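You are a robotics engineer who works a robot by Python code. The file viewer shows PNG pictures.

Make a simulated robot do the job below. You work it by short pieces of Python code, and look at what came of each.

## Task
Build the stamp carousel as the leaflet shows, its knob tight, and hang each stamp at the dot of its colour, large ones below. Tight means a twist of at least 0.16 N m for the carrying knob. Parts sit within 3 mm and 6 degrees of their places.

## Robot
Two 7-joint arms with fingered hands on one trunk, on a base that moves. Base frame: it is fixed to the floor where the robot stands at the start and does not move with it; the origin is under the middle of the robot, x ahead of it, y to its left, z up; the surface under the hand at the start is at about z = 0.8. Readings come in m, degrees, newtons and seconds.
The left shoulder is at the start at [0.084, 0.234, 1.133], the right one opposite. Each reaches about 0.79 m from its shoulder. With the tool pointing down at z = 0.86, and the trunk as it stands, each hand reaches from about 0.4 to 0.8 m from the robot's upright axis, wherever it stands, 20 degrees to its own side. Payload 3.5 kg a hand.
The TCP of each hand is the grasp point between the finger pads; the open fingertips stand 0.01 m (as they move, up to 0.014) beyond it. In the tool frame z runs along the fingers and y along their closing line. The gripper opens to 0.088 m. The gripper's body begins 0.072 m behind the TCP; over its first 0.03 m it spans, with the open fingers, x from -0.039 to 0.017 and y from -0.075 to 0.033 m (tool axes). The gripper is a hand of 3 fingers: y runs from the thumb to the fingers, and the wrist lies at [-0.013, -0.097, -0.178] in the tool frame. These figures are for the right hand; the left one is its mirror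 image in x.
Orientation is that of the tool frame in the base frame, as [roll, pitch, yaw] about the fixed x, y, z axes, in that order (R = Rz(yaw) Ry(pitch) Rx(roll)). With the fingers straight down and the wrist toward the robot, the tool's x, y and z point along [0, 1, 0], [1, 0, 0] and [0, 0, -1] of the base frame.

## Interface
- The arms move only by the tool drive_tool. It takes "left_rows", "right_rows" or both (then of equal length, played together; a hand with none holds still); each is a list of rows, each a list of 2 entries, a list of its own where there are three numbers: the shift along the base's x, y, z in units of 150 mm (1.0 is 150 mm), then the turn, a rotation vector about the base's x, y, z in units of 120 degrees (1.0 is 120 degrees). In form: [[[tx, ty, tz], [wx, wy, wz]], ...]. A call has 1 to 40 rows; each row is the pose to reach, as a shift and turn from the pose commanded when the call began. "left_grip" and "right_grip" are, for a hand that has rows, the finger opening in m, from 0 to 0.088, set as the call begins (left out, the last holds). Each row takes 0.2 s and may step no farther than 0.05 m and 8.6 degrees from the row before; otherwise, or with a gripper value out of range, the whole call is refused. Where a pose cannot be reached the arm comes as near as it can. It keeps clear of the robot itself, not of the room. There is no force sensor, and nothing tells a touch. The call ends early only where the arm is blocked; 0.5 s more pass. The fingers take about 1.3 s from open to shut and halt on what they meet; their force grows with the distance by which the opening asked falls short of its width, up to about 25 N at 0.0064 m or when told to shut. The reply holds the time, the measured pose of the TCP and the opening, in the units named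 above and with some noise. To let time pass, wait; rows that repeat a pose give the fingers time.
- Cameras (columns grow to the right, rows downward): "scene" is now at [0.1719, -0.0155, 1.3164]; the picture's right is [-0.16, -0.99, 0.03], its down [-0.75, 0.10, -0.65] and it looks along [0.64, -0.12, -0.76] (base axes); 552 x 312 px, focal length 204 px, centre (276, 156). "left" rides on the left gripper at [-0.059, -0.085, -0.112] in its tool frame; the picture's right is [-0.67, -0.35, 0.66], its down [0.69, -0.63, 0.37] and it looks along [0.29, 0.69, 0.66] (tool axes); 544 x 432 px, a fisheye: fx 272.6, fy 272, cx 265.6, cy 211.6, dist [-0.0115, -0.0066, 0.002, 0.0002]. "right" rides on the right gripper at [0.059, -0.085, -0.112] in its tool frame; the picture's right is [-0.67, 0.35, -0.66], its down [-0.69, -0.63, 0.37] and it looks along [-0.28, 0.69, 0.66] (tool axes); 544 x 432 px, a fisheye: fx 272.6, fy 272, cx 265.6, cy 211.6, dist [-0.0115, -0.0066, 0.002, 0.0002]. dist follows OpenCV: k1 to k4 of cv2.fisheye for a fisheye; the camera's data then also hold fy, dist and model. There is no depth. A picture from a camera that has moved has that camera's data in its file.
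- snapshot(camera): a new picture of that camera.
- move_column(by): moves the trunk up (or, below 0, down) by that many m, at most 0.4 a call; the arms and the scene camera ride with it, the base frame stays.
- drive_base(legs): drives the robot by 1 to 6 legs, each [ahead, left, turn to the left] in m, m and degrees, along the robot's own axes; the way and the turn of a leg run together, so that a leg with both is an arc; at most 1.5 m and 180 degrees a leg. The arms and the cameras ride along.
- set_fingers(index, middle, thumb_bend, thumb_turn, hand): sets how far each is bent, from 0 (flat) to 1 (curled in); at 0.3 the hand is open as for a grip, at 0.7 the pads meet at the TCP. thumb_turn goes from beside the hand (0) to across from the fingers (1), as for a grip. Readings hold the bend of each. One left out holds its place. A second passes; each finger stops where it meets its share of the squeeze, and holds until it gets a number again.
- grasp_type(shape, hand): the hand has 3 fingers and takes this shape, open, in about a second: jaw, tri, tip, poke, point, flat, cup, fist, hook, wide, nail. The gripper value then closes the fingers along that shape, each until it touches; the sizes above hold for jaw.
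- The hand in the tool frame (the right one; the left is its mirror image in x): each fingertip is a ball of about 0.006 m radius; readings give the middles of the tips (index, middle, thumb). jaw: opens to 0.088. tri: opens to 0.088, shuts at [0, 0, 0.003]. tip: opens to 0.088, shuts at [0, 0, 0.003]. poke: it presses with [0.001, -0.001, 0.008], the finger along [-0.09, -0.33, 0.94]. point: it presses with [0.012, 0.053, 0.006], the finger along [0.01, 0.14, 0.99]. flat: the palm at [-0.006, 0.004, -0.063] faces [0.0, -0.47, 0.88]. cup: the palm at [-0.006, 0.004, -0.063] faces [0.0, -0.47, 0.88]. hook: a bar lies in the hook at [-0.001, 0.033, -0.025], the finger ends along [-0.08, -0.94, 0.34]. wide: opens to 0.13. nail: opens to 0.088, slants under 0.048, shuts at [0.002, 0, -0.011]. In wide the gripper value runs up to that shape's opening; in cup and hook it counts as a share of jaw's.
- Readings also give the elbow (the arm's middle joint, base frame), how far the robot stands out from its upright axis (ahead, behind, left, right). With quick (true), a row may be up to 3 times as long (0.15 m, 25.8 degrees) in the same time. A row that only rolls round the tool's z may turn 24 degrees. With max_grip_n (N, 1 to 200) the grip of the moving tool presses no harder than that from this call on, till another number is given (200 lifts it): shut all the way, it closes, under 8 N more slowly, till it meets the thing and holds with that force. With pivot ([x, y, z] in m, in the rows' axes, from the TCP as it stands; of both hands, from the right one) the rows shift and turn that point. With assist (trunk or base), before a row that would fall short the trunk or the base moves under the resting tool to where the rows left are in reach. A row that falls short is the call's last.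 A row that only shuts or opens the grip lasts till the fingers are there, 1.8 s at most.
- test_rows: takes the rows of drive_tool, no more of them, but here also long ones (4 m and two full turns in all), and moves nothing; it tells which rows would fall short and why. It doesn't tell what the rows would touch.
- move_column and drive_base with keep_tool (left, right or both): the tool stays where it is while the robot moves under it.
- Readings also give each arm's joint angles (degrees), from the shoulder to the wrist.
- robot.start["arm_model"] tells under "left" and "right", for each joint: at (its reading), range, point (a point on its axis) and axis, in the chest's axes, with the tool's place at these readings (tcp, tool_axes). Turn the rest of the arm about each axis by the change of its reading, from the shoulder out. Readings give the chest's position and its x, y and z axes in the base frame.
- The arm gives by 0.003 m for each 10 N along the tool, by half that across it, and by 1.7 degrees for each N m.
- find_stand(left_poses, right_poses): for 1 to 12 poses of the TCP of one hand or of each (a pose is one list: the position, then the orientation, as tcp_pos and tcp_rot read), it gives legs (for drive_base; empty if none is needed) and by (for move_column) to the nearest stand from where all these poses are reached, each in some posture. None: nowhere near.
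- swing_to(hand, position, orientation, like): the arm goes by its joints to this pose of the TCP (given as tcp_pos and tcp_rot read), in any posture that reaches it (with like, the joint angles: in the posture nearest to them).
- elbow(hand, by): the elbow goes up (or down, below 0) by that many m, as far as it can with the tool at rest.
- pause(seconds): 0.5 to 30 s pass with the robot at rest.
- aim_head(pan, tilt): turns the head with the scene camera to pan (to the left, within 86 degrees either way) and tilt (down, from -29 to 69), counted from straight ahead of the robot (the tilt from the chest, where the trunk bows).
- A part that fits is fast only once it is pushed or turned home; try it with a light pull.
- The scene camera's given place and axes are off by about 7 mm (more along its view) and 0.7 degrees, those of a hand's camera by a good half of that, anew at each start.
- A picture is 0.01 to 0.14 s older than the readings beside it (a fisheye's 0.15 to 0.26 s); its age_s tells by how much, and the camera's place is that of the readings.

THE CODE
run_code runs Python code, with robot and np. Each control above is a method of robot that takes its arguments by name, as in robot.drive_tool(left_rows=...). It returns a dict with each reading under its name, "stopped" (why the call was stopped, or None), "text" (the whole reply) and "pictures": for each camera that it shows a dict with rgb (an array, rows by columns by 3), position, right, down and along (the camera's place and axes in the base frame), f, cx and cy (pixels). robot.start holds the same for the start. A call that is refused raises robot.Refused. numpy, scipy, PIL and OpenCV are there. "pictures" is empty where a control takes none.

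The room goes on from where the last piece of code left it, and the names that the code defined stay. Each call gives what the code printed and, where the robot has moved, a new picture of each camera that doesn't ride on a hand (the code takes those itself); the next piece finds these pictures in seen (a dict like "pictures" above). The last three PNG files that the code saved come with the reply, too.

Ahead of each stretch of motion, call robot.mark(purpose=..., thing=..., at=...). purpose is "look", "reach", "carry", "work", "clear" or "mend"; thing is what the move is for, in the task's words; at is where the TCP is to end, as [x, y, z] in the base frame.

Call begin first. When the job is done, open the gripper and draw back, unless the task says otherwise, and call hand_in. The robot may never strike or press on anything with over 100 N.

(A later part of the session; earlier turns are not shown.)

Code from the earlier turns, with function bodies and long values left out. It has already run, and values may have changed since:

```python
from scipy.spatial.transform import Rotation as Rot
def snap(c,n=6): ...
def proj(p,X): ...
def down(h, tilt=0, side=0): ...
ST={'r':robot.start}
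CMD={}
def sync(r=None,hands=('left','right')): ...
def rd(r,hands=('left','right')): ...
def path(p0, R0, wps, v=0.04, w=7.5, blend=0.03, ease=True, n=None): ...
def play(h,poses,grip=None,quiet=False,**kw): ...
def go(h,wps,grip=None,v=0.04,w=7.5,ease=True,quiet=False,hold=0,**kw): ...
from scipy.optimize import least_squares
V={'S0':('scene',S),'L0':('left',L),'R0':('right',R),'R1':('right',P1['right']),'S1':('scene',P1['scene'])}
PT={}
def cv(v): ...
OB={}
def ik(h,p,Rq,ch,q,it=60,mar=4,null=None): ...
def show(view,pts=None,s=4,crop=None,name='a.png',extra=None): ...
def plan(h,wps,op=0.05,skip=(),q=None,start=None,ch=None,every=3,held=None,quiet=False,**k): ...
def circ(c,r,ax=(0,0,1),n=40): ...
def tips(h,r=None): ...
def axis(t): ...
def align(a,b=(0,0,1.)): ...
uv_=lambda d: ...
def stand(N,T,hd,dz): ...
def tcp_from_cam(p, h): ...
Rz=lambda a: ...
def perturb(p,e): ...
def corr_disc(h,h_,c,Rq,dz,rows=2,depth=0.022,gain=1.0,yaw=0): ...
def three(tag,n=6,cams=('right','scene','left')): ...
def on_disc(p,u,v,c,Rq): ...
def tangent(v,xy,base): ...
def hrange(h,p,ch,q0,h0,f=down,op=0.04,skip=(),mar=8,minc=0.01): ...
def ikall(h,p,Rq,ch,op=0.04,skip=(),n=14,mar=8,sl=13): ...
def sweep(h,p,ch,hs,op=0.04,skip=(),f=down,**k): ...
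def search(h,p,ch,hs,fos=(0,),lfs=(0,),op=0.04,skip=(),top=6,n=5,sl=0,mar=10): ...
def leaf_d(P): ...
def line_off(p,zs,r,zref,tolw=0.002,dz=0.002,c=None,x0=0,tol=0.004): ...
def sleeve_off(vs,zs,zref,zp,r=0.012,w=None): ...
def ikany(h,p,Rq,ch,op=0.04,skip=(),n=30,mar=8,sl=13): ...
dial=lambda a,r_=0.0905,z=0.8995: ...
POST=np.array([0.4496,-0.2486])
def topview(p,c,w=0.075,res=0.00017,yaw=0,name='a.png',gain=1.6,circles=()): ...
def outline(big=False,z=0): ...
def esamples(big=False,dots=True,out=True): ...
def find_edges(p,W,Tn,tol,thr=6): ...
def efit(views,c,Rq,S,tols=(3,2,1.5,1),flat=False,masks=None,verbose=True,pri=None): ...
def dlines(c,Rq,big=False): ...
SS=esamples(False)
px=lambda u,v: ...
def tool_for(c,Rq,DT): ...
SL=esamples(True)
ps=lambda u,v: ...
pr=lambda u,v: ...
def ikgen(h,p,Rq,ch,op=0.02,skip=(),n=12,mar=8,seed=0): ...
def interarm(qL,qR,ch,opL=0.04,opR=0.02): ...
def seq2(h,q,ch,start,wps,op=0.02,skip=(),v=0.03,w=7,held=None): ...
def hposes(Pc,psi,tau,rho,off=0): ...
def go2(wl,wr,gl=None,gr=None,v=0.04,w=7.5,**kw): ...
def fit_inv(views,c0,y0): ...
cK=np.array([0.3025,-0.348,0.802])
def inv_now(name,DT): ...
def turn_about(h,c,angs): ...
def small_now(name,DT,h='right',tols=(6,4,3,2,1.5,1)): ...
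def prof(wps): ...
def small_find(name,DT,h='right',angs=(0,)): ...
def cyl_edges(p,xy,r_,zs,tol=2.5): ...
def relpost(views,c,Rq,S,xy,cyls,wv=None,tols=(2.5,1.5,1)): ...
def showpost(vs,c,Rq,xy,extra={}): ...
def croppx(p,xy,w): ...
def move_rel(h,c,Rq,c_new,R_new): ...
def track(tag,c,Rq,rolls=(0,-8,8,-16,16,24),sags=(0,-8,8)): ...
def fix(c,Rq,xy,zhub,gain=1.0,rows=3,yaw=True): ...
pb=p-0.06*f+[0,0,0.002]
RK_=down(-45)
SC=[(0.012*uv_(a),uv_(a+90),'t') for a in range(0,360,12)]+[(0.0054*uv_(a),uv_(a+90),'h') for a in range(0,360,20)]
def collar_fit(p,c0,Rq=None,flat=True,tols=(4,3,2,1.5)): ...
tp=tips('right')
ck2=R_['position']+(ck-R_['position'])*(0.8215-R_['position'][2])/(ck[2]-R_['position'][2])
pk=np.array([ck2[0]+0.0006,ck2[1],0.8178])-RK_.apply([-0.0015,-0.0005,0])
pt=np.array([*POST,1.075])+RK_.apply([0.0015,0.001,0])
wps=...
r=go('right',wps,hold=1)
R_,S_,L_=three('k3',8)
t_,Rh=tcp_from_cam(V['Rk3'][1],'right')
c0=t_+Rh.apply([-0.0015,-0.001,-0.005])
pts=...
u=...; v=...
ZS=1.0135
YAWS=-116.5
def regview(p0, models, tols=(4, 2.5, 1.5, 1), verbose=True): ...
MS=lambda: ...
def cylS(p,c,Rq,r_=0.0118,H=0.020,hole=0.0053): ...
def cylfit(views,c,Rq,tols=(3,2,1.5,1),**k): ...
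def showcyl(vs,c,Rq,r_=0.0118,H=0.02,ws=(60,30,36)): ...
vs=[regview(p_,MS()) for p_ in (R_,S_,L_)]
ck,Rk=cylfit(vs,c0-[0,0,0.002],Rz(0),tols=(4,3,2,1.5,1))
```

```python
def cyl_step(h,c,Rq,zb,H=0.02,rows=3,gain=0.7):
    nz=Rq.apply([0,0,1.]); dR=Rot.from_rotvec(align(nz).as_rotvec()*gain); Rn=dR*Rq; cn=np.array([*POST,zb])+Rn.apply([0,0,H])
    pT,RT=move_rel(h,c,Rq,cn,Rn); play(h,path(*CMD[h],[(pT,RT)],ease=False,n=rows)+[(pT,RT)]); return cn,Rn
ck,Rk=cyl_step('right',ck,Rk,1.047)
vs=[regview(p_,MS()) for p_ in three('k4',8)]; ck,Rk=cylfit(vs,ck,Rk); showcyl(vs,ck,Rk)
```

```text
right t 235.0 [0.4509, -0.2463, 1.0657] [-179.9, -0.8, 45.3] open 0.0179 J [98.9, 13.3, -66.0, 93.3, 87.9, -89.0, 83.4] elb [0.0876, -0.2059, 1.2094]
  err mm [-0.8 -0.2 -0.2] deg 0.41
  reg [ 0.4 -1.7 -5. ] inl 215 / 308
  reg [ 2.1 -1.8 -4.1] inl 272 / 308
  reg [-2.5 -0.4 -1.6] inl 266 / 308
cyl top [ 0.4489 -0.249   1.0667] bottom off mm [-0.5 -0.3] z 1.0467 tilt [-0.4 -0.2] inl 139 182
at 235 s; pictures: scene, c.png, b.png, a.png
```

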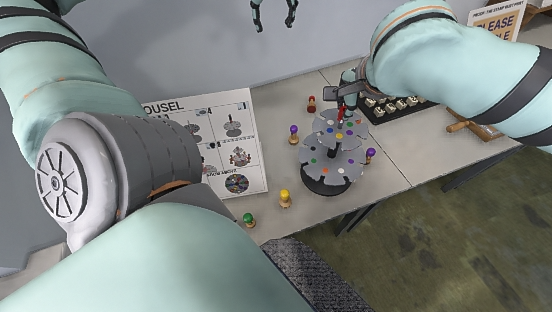

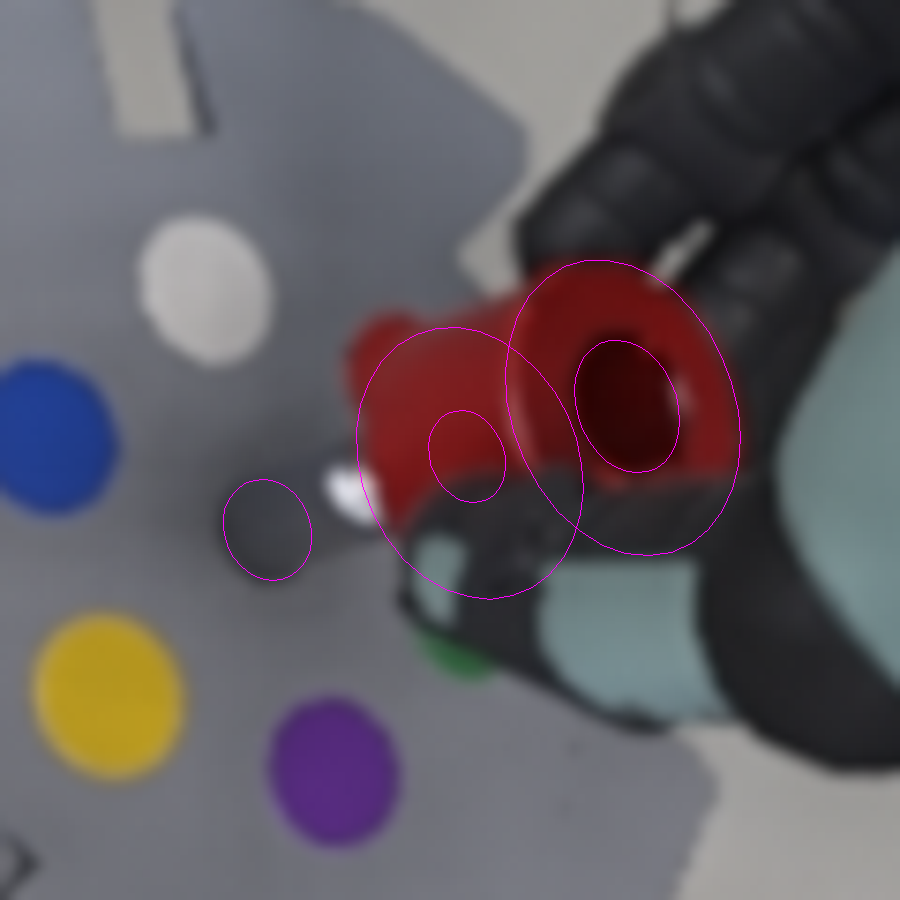

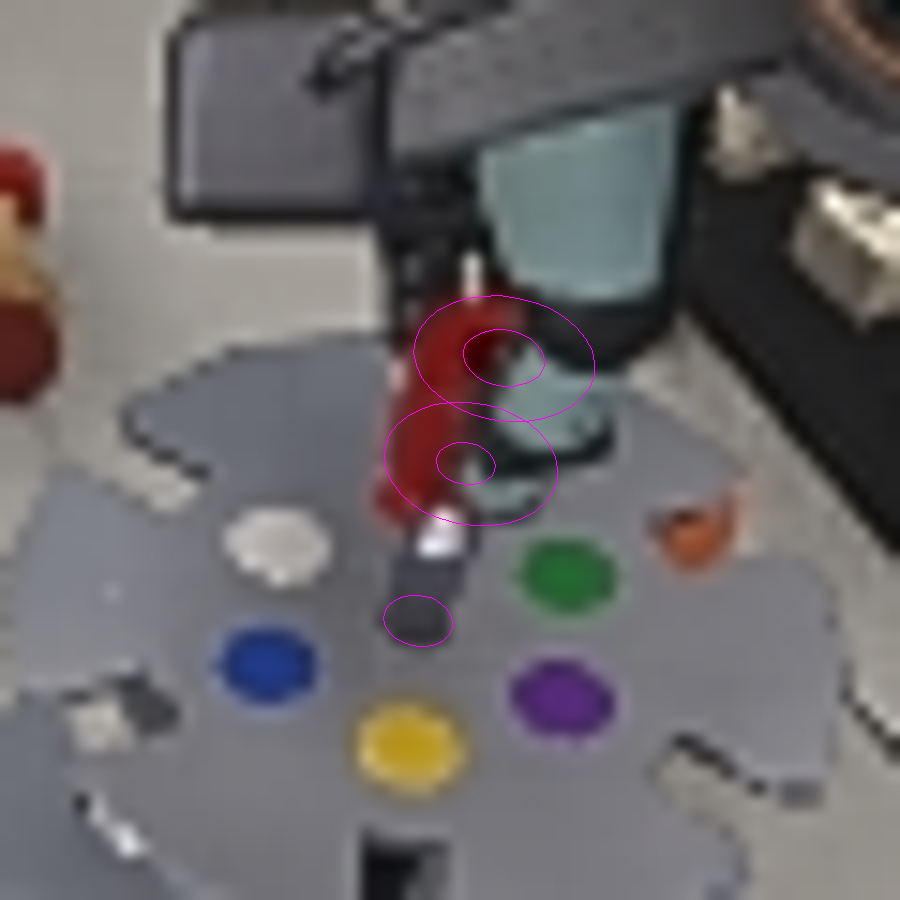

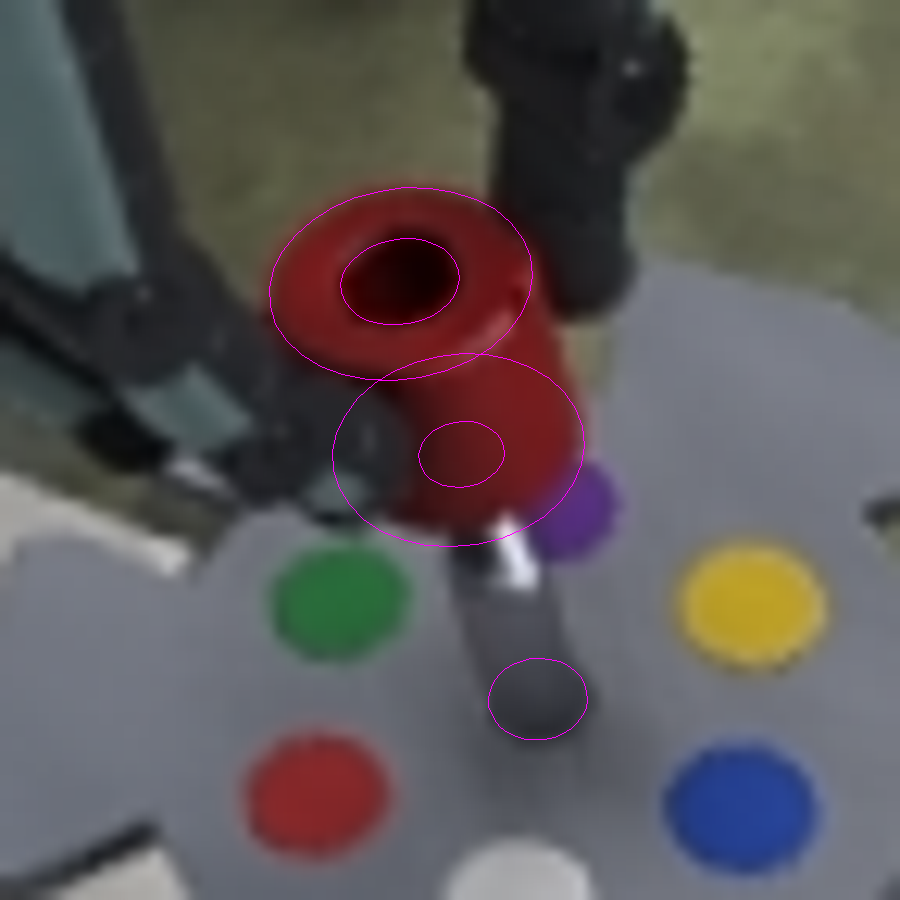

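```python
ck,Rk=cyl_step('right',ck,Rk,1.034,rows=4)
vs=[regview(p_,MS()) for p_ in three('k5',8)]; ck,Rk=cylfit(vs,ck,Rk); print(ST['r']['right_fingertips'])
if abs(ck[2]-1.054)<0.002:
    ck,Rk=cyl_step('right',ck,Rk,1.022,rows=4)
    vs=[regview(p_,MS()) for p_ in three('k6',8)]; ck,Rk=cylfit(vs,ck,Rk); print(ST['r']['right_fingertips'])
showcyl(vs,ck,Rk)
```

```text
right t 236.4 [0.4523, -0.2446, 1.0542] [-179.9, -0.8, 45.3] open 0.0183 J [97.7, 12.7, -67.1, 93.4, 86.0, -88.2, 83.7] elb [0.084, -0.2043, 1.2042]
  err mm [0.  1.1 1. ] deg 0.51
  reg [ 1.  -0.5 -3.9] inl 199 / 308
  reg [ 2.  -2.  -4.1] inl 250 / 308
  reg [-2.4 -0.3 -1.4] inl 240 / 308
cyl top [ 0.4507 -0.2479  1.0543] bottom off mm [1.2 0.2] z 1.0343 tilt [-0.2  1.4] inl 138 181
[[0.0044, 0.0145, 0.0032], [-0.0082, 0.0137, 0.0032], [-0.0005, -0.0152, 0.0016]]
right t 237.5 [0.4507, -0.2454, 1.0402] [-178.8, -1.4, 45.2] open 0.0183 J [96.5, 12.5, -67.7, 92.8, 85.9, -87.4, 82.9] elb [0.0819, -0.2064, 1.1953]
  err mm [-0.4  0.8 -0.7] deg 0.3
  reg [ 0.7 -1.  -2.9] inl 181 / 308
  reg [ 2.5 -3.  -5.4] inl 249 / 308
  reg [-2.2 -0.1 -1.4] inl 233 / 308
cyl top [ 0.4493 -0.2484  1.0431] bottom off mm [-0.4 -0.2] z 1.0231 tilt [0.3 1. ] inl 139 182
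[[0.0044, 0.0145, 0.0032], [-0.0082, 0.0137, 0.0032], [0.0005, -0.0148, 0.0015]]
at 238 s; pictures: scene, c.png, b.png, a.png
```

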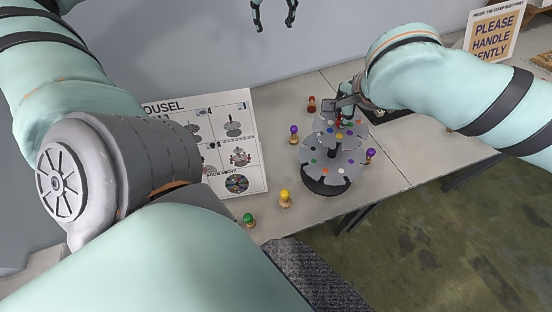

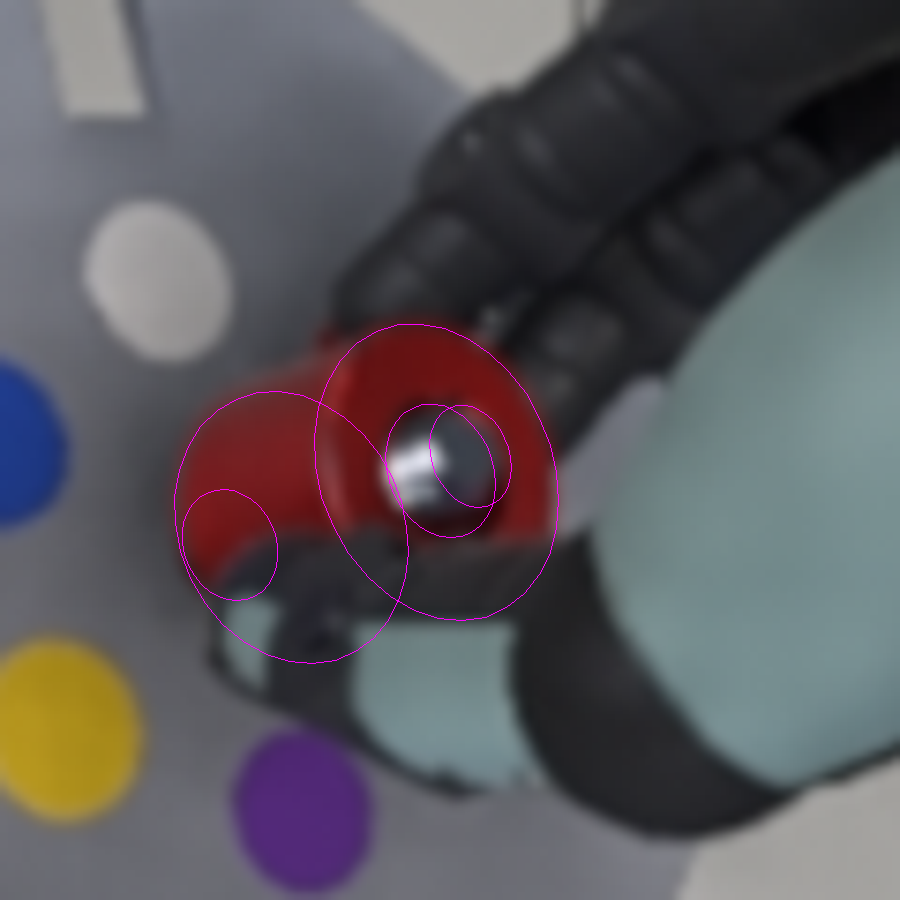

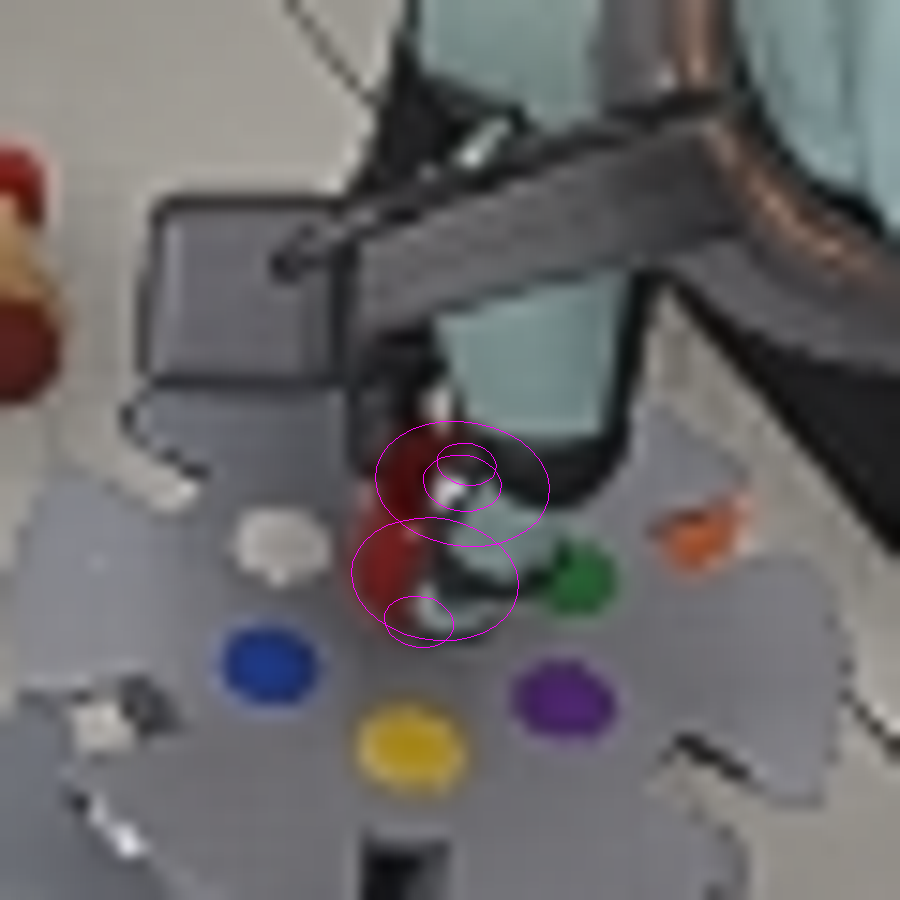

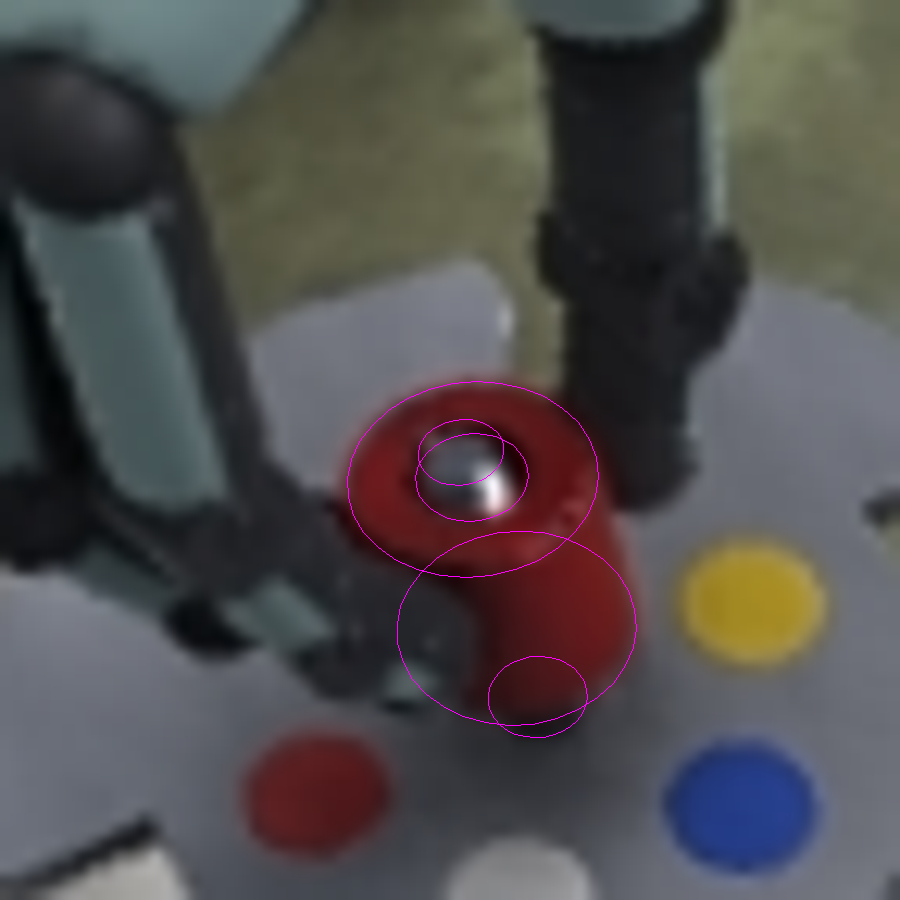

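```python
ck,Rk=cyl_step('right',ck,Rk,1.0128,rows=4)
robot.mark(purpose='clear',thing='red collar',at=[float(x) for x in CMD['right'][0]+[0,0,0.04]])
r=play('right',[CMD['right']],grip=0.045,quiet=True)
vs=[regview(p_,MS()) for p_ in three('k7',8)]; ck,Rk=cylfit(vs,ck,Rk,H=0.018); showcyl(vs,ck,Rk,H=0.018)
efit(vs,np.array([*POST,ZS]),Rz(YAWS),SS)
```

```text
right t 238.9 [0.4502, -0.2462, 1.0306] [-178.8, -1.9, 45.2] open 0.0181 J [95.2, 12.3, -68.3, 92.9, 84.4, -86.5, 82.7] elb [0.0841, -0.2044, 1.1895]
  err mm [-1.2  0.1 -0.1] deg 0.45
  reg [ 1.1 -0.1 -3.9] inl 160 / 308
  reg [ 3.2 -4.5 -7.1] inl 234 / 308
  reg [-1.7 -0.2 -0.8] inl 230 / 308
cyl top [ 0.4496 -0.2493  1.0319] bottom off mm [-0.1  0.7] z 1.0139 tilt [ 0.5 -4.3] inl 147 186
efit [ 0.4495 -0.2486  1.0135] normal [-0.2 -0. ] yaw -116.6 n 773 inl 579 med 0.30
at 240 s; pictures: scene, c.png, b.png, a.png
```

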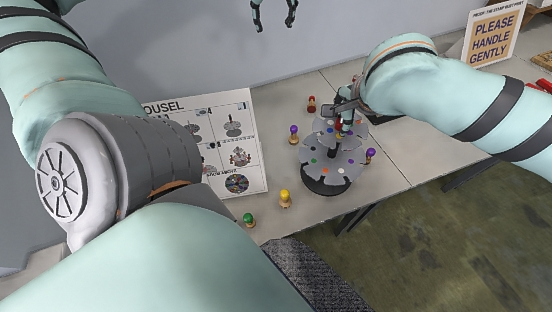

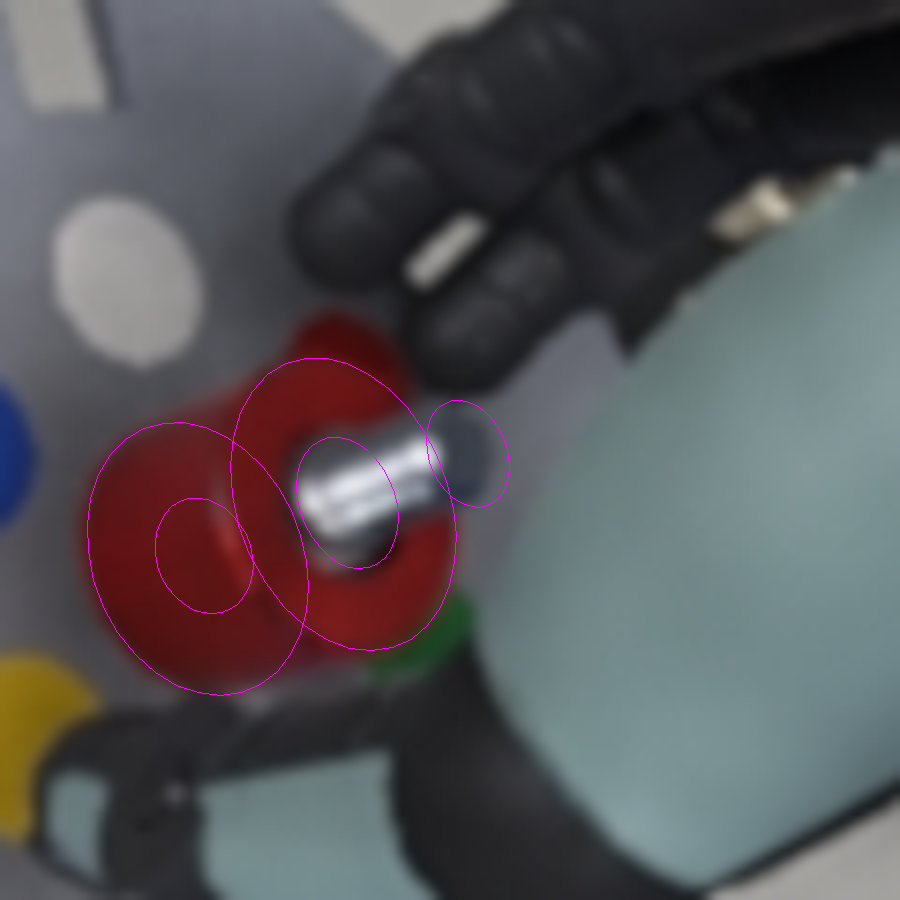

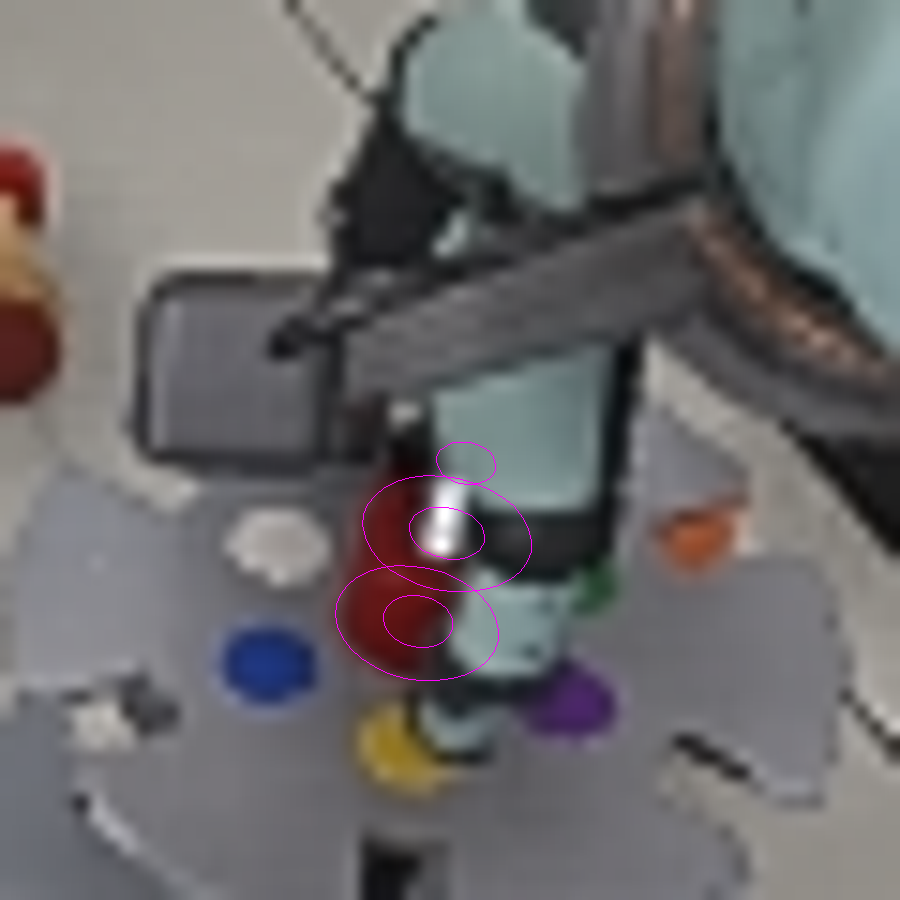

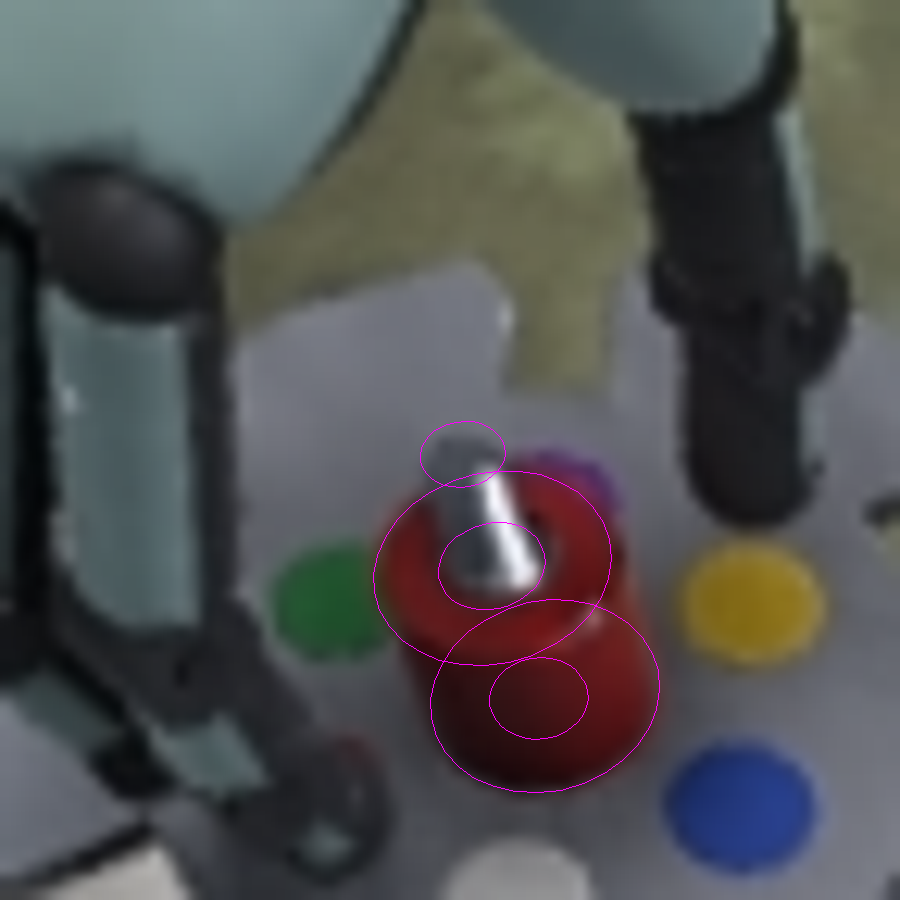

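```python
OB['col']=(POST,0.012,1.0,1.034)
KN=np.array([1.027,0.0575,0.824]); qL=np.array(ST['r']['left_joint angles']); pL,RL=CMD['left']
for dz in (0.06,0.11):
    ch=stand(0.169,0.2445,-90.1,dz)
    for x in search('left',KN,ch,(20,30,40,50,60),(0,),(0,),op=0.05,skip=('knob','table'),top=3,n=3,mar=5): print(dz,x)
for dz in (0.06,0.11):
  ch=stand(0.169,0.2445,-90.1,dz); q1,ok=ik('left',pL+[0,0,dz-0.06],RL,ch,qL)
  for hd in (40,):
    wps=[(np.array([0.82,-0.22,1.17]),down(-50)),(np.array([0.95,-0.10,1.12]),down(0)),(KN+[-0.005,-0.02,0.16],down(hd-5)),(KN+[0,0,0.05],down(hd)),(KN,down(hd))]
    q,w_,f_=plan('left',wps,op=0.05,skip=('knob','table'),every=6,q=q1,ch=ch,start=(pL+[0,0,dz-0.06],RL)); print(dz,hd,w_,f_)
```

```text
0.06 (28, 'sb', 50, 0, 0, [50, 103, -120, 74, 108, -48, 141])
0.06 (26, 'leaf', 40, 0, 0, [63, 104, -136, 77, 98, -39, 139])
0.06 (21, 'leaf', 30, 0, 0, [63, 106, -138, 81, 84, -33, 140])
0.11 (28, 'sb', 40, 0, 0, [41, 94, -119, 69, 99, -38, 140])
0.11 (28, 'sb', 50, 0, 0, [40, 92, -117, 64, 112, -46, 140])
0.11 (26, 'sb', 30, 0, 0, [52, 93, -137, 72, 87, -27, 143])
0 [ 0.676 -0.268  1.16 ]  [ 136  116 -115  108  135  -76    9] elbz 1.28 [(115, 'leaf', 2), (144, 'wall', 24)] arm (144, 'wall', 24) body 273
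6 [ 0.715 -0.255  1.163]  [ 135  121 -111  111  124  -80   28] elbz 1.26 [(119, 'leaf', 2), (123, 'wall', 24)] arm (123, 'wall', 24) body 277
12 [ 0.753 -0.242  1.166]  [ 132  124 -107  112  116  -86   47] elbz 1.25 [(109, 'wall', 24), (132, 'leaf', 2)] arm (109, 'wall', 24) body 288
18 [ 0.791 -0.23   1.168]  [ 130  126 -104  111  110  -93   64] elbz 1.25 [(103, 'wall', 24), (136, 'leaf', 24)] arm (103, 'wall', 24) body 310
24 [ 0.832 -0.209  1.166]  [ 127  127 -102  110  106 -100   81] elbz 1.25 [(97, 'wall', 24), (107, 'back', 7)] arm (97, 'wall', 24) body 322
30 [ 0.878 -0.166  1.148]  [ 123  132 -102  109  103 -106   94] elbz 1.24 [(77, 'wall', 24), (85, 'back', 7)] arm (77, 'wall', 24) body 318
36 [ 0.925 -0.123  1.13 ]  [ 119  134 -102  106  100 -110  106] elbz 1.24 [(60, 'back', 6), (65, 'wall', 24)] arm (65, 'wall', 24) body 314
42 [ 0.964 -0.073  1.093]  [ 115  137 -107  102   96 -110  116] elbz 1.24 [(47, 'back', 6), (53, 'wall', 24)] arm (53, 'wall', 24) body 308
48 [ 0.995 -0.013  1.034]  [ 113  141 -116   98   91 -104  124] elbz 1.23 [(40, 'wall', 24), (48, 'back', 6)] arm (40, 'wall', 24) body 302
54 [1.023 0.04  0.971]  [ 114  140 -129   89   87  -95  131] elbz 1.22 [(41, 'wall', 24), (52, 'back', 6)] arm (41, 'wall', 24) body 303
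60 [1.027 0.056 0.883] FAIL [ 132  146 -146   82   76  -91  131] elbz 1.17 [(-3, 'leaf', 28), (42, 'wall', 24)] arm (-3, 'leaf', 28) body 300
61 [1.027 0.058 0.869] FAIL [ 134  146 -146   80   75  -92  135] elbz 1.16 [(-3, 'leaf', 28), (42, 'sb', 1)] arm (-3, 'leaf', 28) body 301
62 [1.027 0.058 0.854] FAIL [ 150  146 -146   78   65 -104  129] elbz 1.14 [(4, 'leaf', 27), (11, 'back', 6)] arm (4, 'leaf', 27) body 308
63 [1.027 0.058 0.839] FAIL [ 150  146 -146   79   64 -103  128] elbz 1.14 [(4, 'leaf', 27), (9, 'back', 6)] arm (4, 'leaf', 27) body 308
64 [1.027 0.058 0.824] FAIL [ 150  146 -146   79   64 -102  128] elbz 1.14 [(4, 'leaf', 27), (7, 'back', 3)] arm (4, 'leaf', 27) body 308
0.06 40 (-3, 'leaf', 28) True
0 [ 0.676 -0.268  1.208]  [ 133  112 -118  106  135  -72    7] elbz 1.34 [(142, 'wall', 24), (153, 'leaf', 2)] arm (142, 'wall', 24) body 279
6 [ 0.715 -0.255  1.198]  [ 132  118 -116  109  122  -74   26] elbz 1.32 [(117, 'wall', 24), (147, 'leaf', 2)] arm (117, 'wall', 24) body 281
12 [ 0.753 -0.242  1.188]  [ 130  122 -115  112  111  -77   45] elbz 1.31 [(101, 'wall', 24), (148, 'leaf', 2)] arm (101, 'wall', 24) body 291
18 [ 0.791 -0.23   1.178]  [ 127  124 -113  112  102  -82   63] elbz 1.31 [(93, 'wall', 24), (137, 'back', 7)] arm (93, 'wall', 24) body 312
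24 [ 0.832 -0.209  1.166]  [ 124  126 -113  112   97  -88   81] elbz 1.30 [(85, 'wall', 24), (107, 'back', 7)] arm (85, 'wall', 24) body 322
30 [ 0.878 -0.166  1.148]  [ 120  130 -113  111   94  -95   95] elbz 1.30 [(67, 'wall', 24), (85, 'back', 7)] arm (67, 'wall', 24) body 319
36 [ 0.925 -0.123  1.13 ]  [ 117  132 -114  106   92  -99  107] elbz 1.29 [(57, 'wall', 24), (60, 'back', 6)] arm (57, 'wall', 24) body 316
42 [ 0.964 -0.073  1.093]  [ 113  134 -118  102   89  -99  118] elbz 1.29 [(47, 'back', 6), (48, 'wall', 24)] arm (48, 'wall', 24) body 313
48 [ 0.995 -0.013  1.034]  [ 111  135 -128   96   86  -93  127] elbz 1.29 [(41, 'wall', 24), (48, 'back', 6)] arm (41, 'wall', 24) body 311
54 [1.023 0.04  0.971]  [ 114  132 -145   85   85  -82  134] elbz 1.28 [(52, 'back', 6), (53, 'wall', 24)] arm (53, 'wall', 24) body 316
60 [1.027 0.056 0.883]  [  72  102 -146   77   99  -41  138] elbz 1.29 [(41, 'sb', 1), (52, 'back', 17)] arm (52, 'back', 17) body 328
64 [1.027 0.058 0.824]  [  57   89 -145   68  108  -30  136] elbz 1.24 [(29, 'sb', 7), (34, 'leaf', 28)] arm (34, 'leaf', 28) body 326
0.11 40 (29, 'sb', 4) False
at 240 s; pictures: none, as the robot has not moved
```

```python
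r=robot.move_column(by=0.05); ST['r']=r; sync(r); rd(r)
CMD['left']=(CMD['left'][0],down(-120))
for name,wps in (('hi',[(np.array([0.82,-0.22,1.15]),down(-50)),(np.array([0.94,-0.10,1.07]),down(0)),(KN+[-0.005,-0.02,0.14],down(35)),(KN+[0,0,0.05],down(40)),(KN,down(40))]),
                 ('lo',[(np.array([0.80,-0.26,1.09]),down(-60)),(np.array([0.90,-0.15,0.99]),down(-5)),(np.array([0.975,-0.04,0.94]),down(25)),(KN+[-0.003,-0.006,0.10],down(40)),(KN,down(40))])):
    q,w_,f_=plan('left',wps,op=0.05,skip=('knob','table'),every=6); print(name,w_,f_)
```

```text
left t 241.5 [0.6703, -0.2714, 1.2091] [-179.8, 0.1, -30.1] open 0.051 J [120.0, 110.6, -105.3, 105.2, 137.9, -72.1, 3.9] elb [0.7757, 0.0875, 1.3464]
right t 241.5 [0.4501, -0.2469, 1.079] [-178.7, -1.9, 45.2] open 0.0434 J [95.5, 12.7, -71.3, 90.1, 85.6, -81.0, 79.7] elb [0.0835, -0.194, 1.2545]
0 [ 0.677 -0.269  1.207]  [ 120  111 -106  105  136  -71    6] elbz 1.34 [(143, 'wall', 24), (152, 'leaf', 2)] arm (143, 'wall', 24) body 281
6 [ 0.715 -0.256  1.192]  [ 118  117 -105  110  122  -70   25] elbz 1.33 [(116, 'wall', 24), (142, 'leaf', 2)] arm (116, 'wall', 24) body 282
12 [ 0.753 -0.243  1.177]  [ 115  121 -105  112  110  -71   44] elbz 1.32 [(99, 'wall', 24), (140, 'leaf', 2)] arm (99, 'wall', 24) body 292
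18 [ 0.791 -0.23   1.162]  [ 112  123 -105  113  101  -75   63] elbz 1.32 [(90, 'wall', 24), (137, 'back', 7)] arm (90, 'wall', 24) body 313
24 [ 0.83  -0.21   1.143]  [ 109  124 -105  113   95  -80   81] elbz 1.32 [(84, 'wall', 24), (108, 'back', 7)] arm (84, 'wall', 24) body 320
30 [ 0.873 -0.167  1.115]  [ 105  128 -108  113   90  -84   97] elbz 1.31 [(67, 'wall', 24), (89, 'back', 7)] arm (67, 'wall', 24) body 317
36 [ 0.915 -0.125  1.086]  [ 101  129 -111  109   87  -87  111] elbz 1.31 [(60, 'wall', 24), (68, 'back', 6)] arm (60, 'wall', 24) body 315
42 [ 0.956 -0.073  1.049]  [  98  129 -117  104   86  -85  123] elbz 1.32 [(55, 'back', 6), (57, 'wall', 24)] arm (57, 'wall', 24) body 314
48 [ 0.994 -0.009  1.   ]  [  95  128 -127   96   86  -78  132] elbz 1.32 [(51, 'back', 6), (60, 'wall', 24)] arm (60, 'wall', 24) body 315
54 [1.023 0.043 0.941]  [  93  118 -145   84   91  -62  137] elbz 1.31 [(52, 'back', 6), (79, 'Lk', 2)] arm (56, 'back', 17) body 324
60 [1.027 0.058 0.854]  [  65   96 -146   73  103  -35  138] elbz 1.27 [(30, 'sb', 4), (47, 'leaf', 29)] arm (47, 'leaf', 29) body 328
62 [1.027 0.058 0.824]  [  57   90 -145   69  108  -31  137] elbz 1.24 [(29, 'sb', 7), (34, 'leaf', 28)] arm (34, 'leaf', 28) body 326
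hi (29, 'sb', 4) False
0 [ 0.677 -0.271  1.203]  [ 119  111 -106  105  135  -70    6] elbz 1.34 [(144, 'wall', 24), (150, 'leaf', 2)] arm (144, 'wall', 24) body 282
6 [ 0.715 -0.267  1.168]  [ 116  115 -108  109  119  -64   22] elbz 1.33 [(124, 'wall', 24), (129, 'leaf', 2)] arm (124, 'wall', 24) body 287
12 [ 0.753 -0.264  1.133]  [ 112  117 -110  111  104  -60   43] elbz 1.33 [(116, 'wall', 24), (123, 'leaf', 2)] arm (116, 'wall', 24) body 304
18 [ 0.792 -0.261  1.098]  [ 108  115 -113  110   90  -59   65] elbz 1.33 [(121, 'wall', 24), (124, 'back', 7)] arm (121, 'wall', 24) body 315
24 [ 0.825 -0.232  1.065]  [ 104  117 -116  112   80  -64   88] elbz 1.32 [(103, 'back', 7), (114, 'wall', 24)] arm (114, 'wall', 24) body 318
30 [ 0.857 -0.197  1.033]  [ 101  117 -120  111   76  -69  108] elbz 1.32 [(90, 'back', 7), (107, 'leaf', 17)] arm (107, 'leaf', 17) body 323
36 [ 0.89  -0.161  1.   ]  [  97  115 -124  108   76  -73  125] elbz 1.32 [(76, 'back', 6), (96, 'leaf', 15)] arm (96, 'leaf', 15) body 325
42 [ 0.93  -0.106  0.97 ]  [  93  115 -129  103   79  -73  137] elbz 1.32 [(64, 'back', 6), (86, 'leaf', 30)] arm (86, 'leaf', 30) body 325
48 [ 0.974 -0.041  0.94 ]  [  88  114 -135   93   85  -67  144] elbz 1.32 [(57, 'back', 6), (64, 'Lk', 2)] arm (80, 'leaf', 30) body 326
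54 [1.016 0.036 0.927]  [  84  114 -141   84   92  -59  141] elbz 1.32 [(57, 'back', 6), (63, 'Lk', 2)] arm (58, 'back', 17) body 326
60 [1.026 0.056 0.853]  [  65   96 -146   73  103  -36  139] elbz 1.27 [(31, 'sb', 4), (47, 'leaf', 29)] arm (47, 'leaf', 29) body 328
62 [1.027 0.058 0.824]  [  57   90 -145   69  108  -31  137] elbz 1.24 [(29, 'sb', 7), (34, 'leaf', 28)] arm (34, 'leaf', 28) body 326
lo (29, 'sb', 7) False
at 241 s; pictures: scene
```

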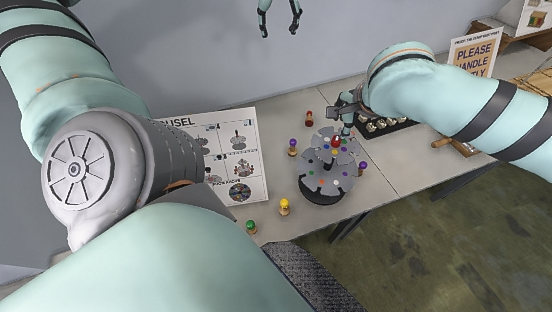

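```python
wl=wps[:3]+[(KN+[-0.003,-0.006,0.085],down(40))]
wr=[(CMD['right'][0]+[-0.05,-0.03,0.01],down(-35)),(np.array([0.31,-0.335,1.04]),down(-10))]
print(plan('right',wr,op=0.045,quiet=True)[1:])
robot.mark(purpose='reach',thing='knob',at=[float(x) for x in KN])
r=go2(wl,wr,gl=0.054,v=0.045,w=7.8)
q,w_,f_=plan('left',[(KN,down(40))],op=0.054,skip=('knob','table'),every=2)
V['Lkn0']=('left',snap('left',8)); L_=cv('Lkn0')
L2=dict(L_); L2['rgb']=np.clip(L_['rgb']*1.5,0,255).astype(np.uint8)
show(L2,{k:PT[k] for k in ('knob','sb','sw','sy','Lk')},2,None,'a.png')
u,v=proj(L_,KN); L2['rgb']=np.clip((L_['rgb']/255.)**0.55*300,0,255).astype(np.uint8)
show(L2,{'t':circ(np.array([*KN[:2],0.828]),0.0165,np.array([0,0,1.]),33),'b':circ(np.array([*KN[:2],0.802]),0.01,np.array([0,0,1.]),33)},10,(int(u-40),int(v-40),int(u+40),int(v+40)),'b.png')
```

```text
((31, 'post', 0), np.False_)
left t 247.1 [1.0239, 0.052, 0.9082] [179.9, -0.2, 129.9] open 0.0541 J [70.7, 110.1, -135.4, 81.3, 95.7, -51.5, 139.8] elb [0.7871, 0.1019, 1.3084]
right t 247.1 [0.3106, -0.3339, 1.0412] [-179.8, -0.1, 79.9] open 0.0434 J [77.0, 30.3, -59.7, 84.8, 107.1, -73.3, 5.2] elb [-0.0382, -0.1883, 1.1887]
0 [1.024 0.053 0.895]  [  69  107 -137   80   97  -48  140] elbz 1.30 [(47, 'sb', 1), (52, 'back', 17)] arm (52, 'back', 17) body 329
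2 [1.026 0.055 0.866]  [  64  100 -139   76   99  -41  140] elbz 1.28 [(35, 'sb', 4), (51, 'leaf', 29)] arm (51, 'leaf', 29) body 330
4 [1.026 0.056 0.838]  [  58   94 -140   72  102  -35  140] elbz 1.26 [(29, 'sb', 4), (42, 'leaf', 28)] arm (42, 'leaf', 28) body 329
5 [1.027 0.058 0.824]  [  55   91 -139   70  104  -33  139] elbz 1.24 [(28, 'sb', 4), (33, 'leaf', 28)] arm (33, 'leaf', 28) body 328
at 247 s; pictures: scene, a.png, b.png
```

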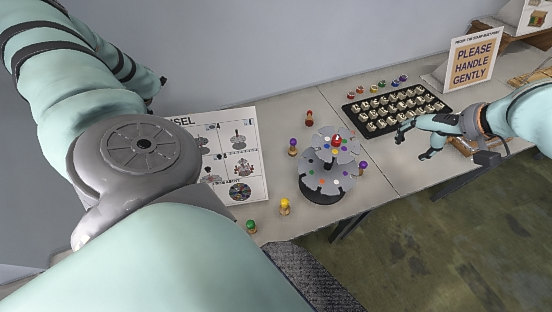

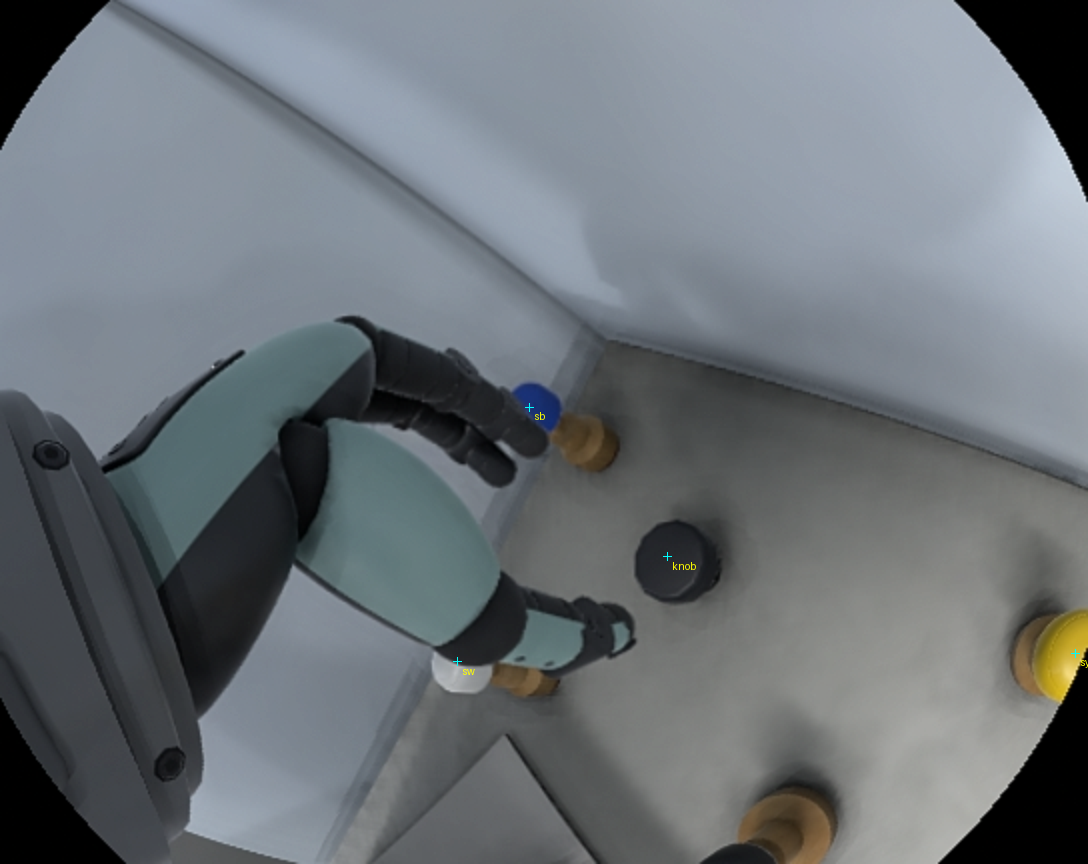

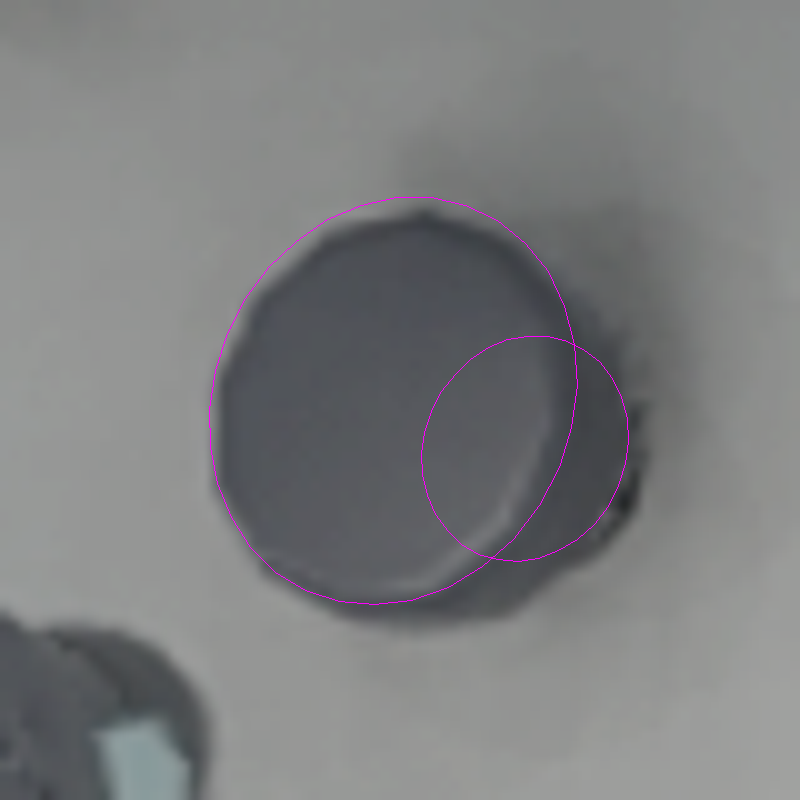

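```python
KN=np.array([1.0265,0.056,0.824])
r=go('left',[(KN+[0,0,0.022],down(40),0.022)],hold=1)
V['Lkn1']=('left',snap('left',8)); L_=cv('Lkn1')
def gam(p,g=0.55,k=300):
    q=dict(p); q['rgb']=np.clip((np.asarray(p['rgb'])/255.)**g*k,0,255).astype(np.uint8); return q
u,v=proj(L_,KN-[0,0,0.006]); print(int(u-45),int(v-45))
show(gam(L_),{'t':circ(np.array([*KN[:2],0.828]),0.016,np.array([0,0,1.]),33),'m':circ(np.array([*KN[:2],0.818]),0.016,np.array([0,0,1.]),33),'b':circ(np.array([*KN[:2],0.802]),0.011,np.array([0,0,1.]),33)},10,(int(u-45),int(v-45),int(u+45),int(v+45)),'b.png')
show(gam(L_),{k:PT[k] for k in ('knob','sb','sw','sy','Lk')},2,None,'a.png')
q,w_,f_=plan('left',[(KN,down(40))],op=0.054,skip=('knob','table'),every=2)
```

```text
left t 248.5 [1.0241, 0.0562, 0.8452] [179.9, -0.2, 129.9] open 0.0541 J [48.7, 98.5, -124.6, 73.8, 97.9, -40.5, 141.1] elb [0.7916, 0.0646, 1.2644]
  err mm [-2.4  0.2 -0.8] deg 0.25
260 224
0 [1.026 0.056 0.835]  [  47   96 -125   72   99  -39  141] elbz 1.25 [(29, 'sb', 4), (37, 'leaf', 28)] arm (37, 'leaf', 28) body 332
1 [1.026 0.056 0.824]  [  46   94 -125   70  100  -38  141] elbz 1.24 [(29, 'sb', 4), (31, 'leaf', 28)] arm (31, 'leaf', 28) body 332
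at 249 s; pictures: scene, b.png, a.png
```

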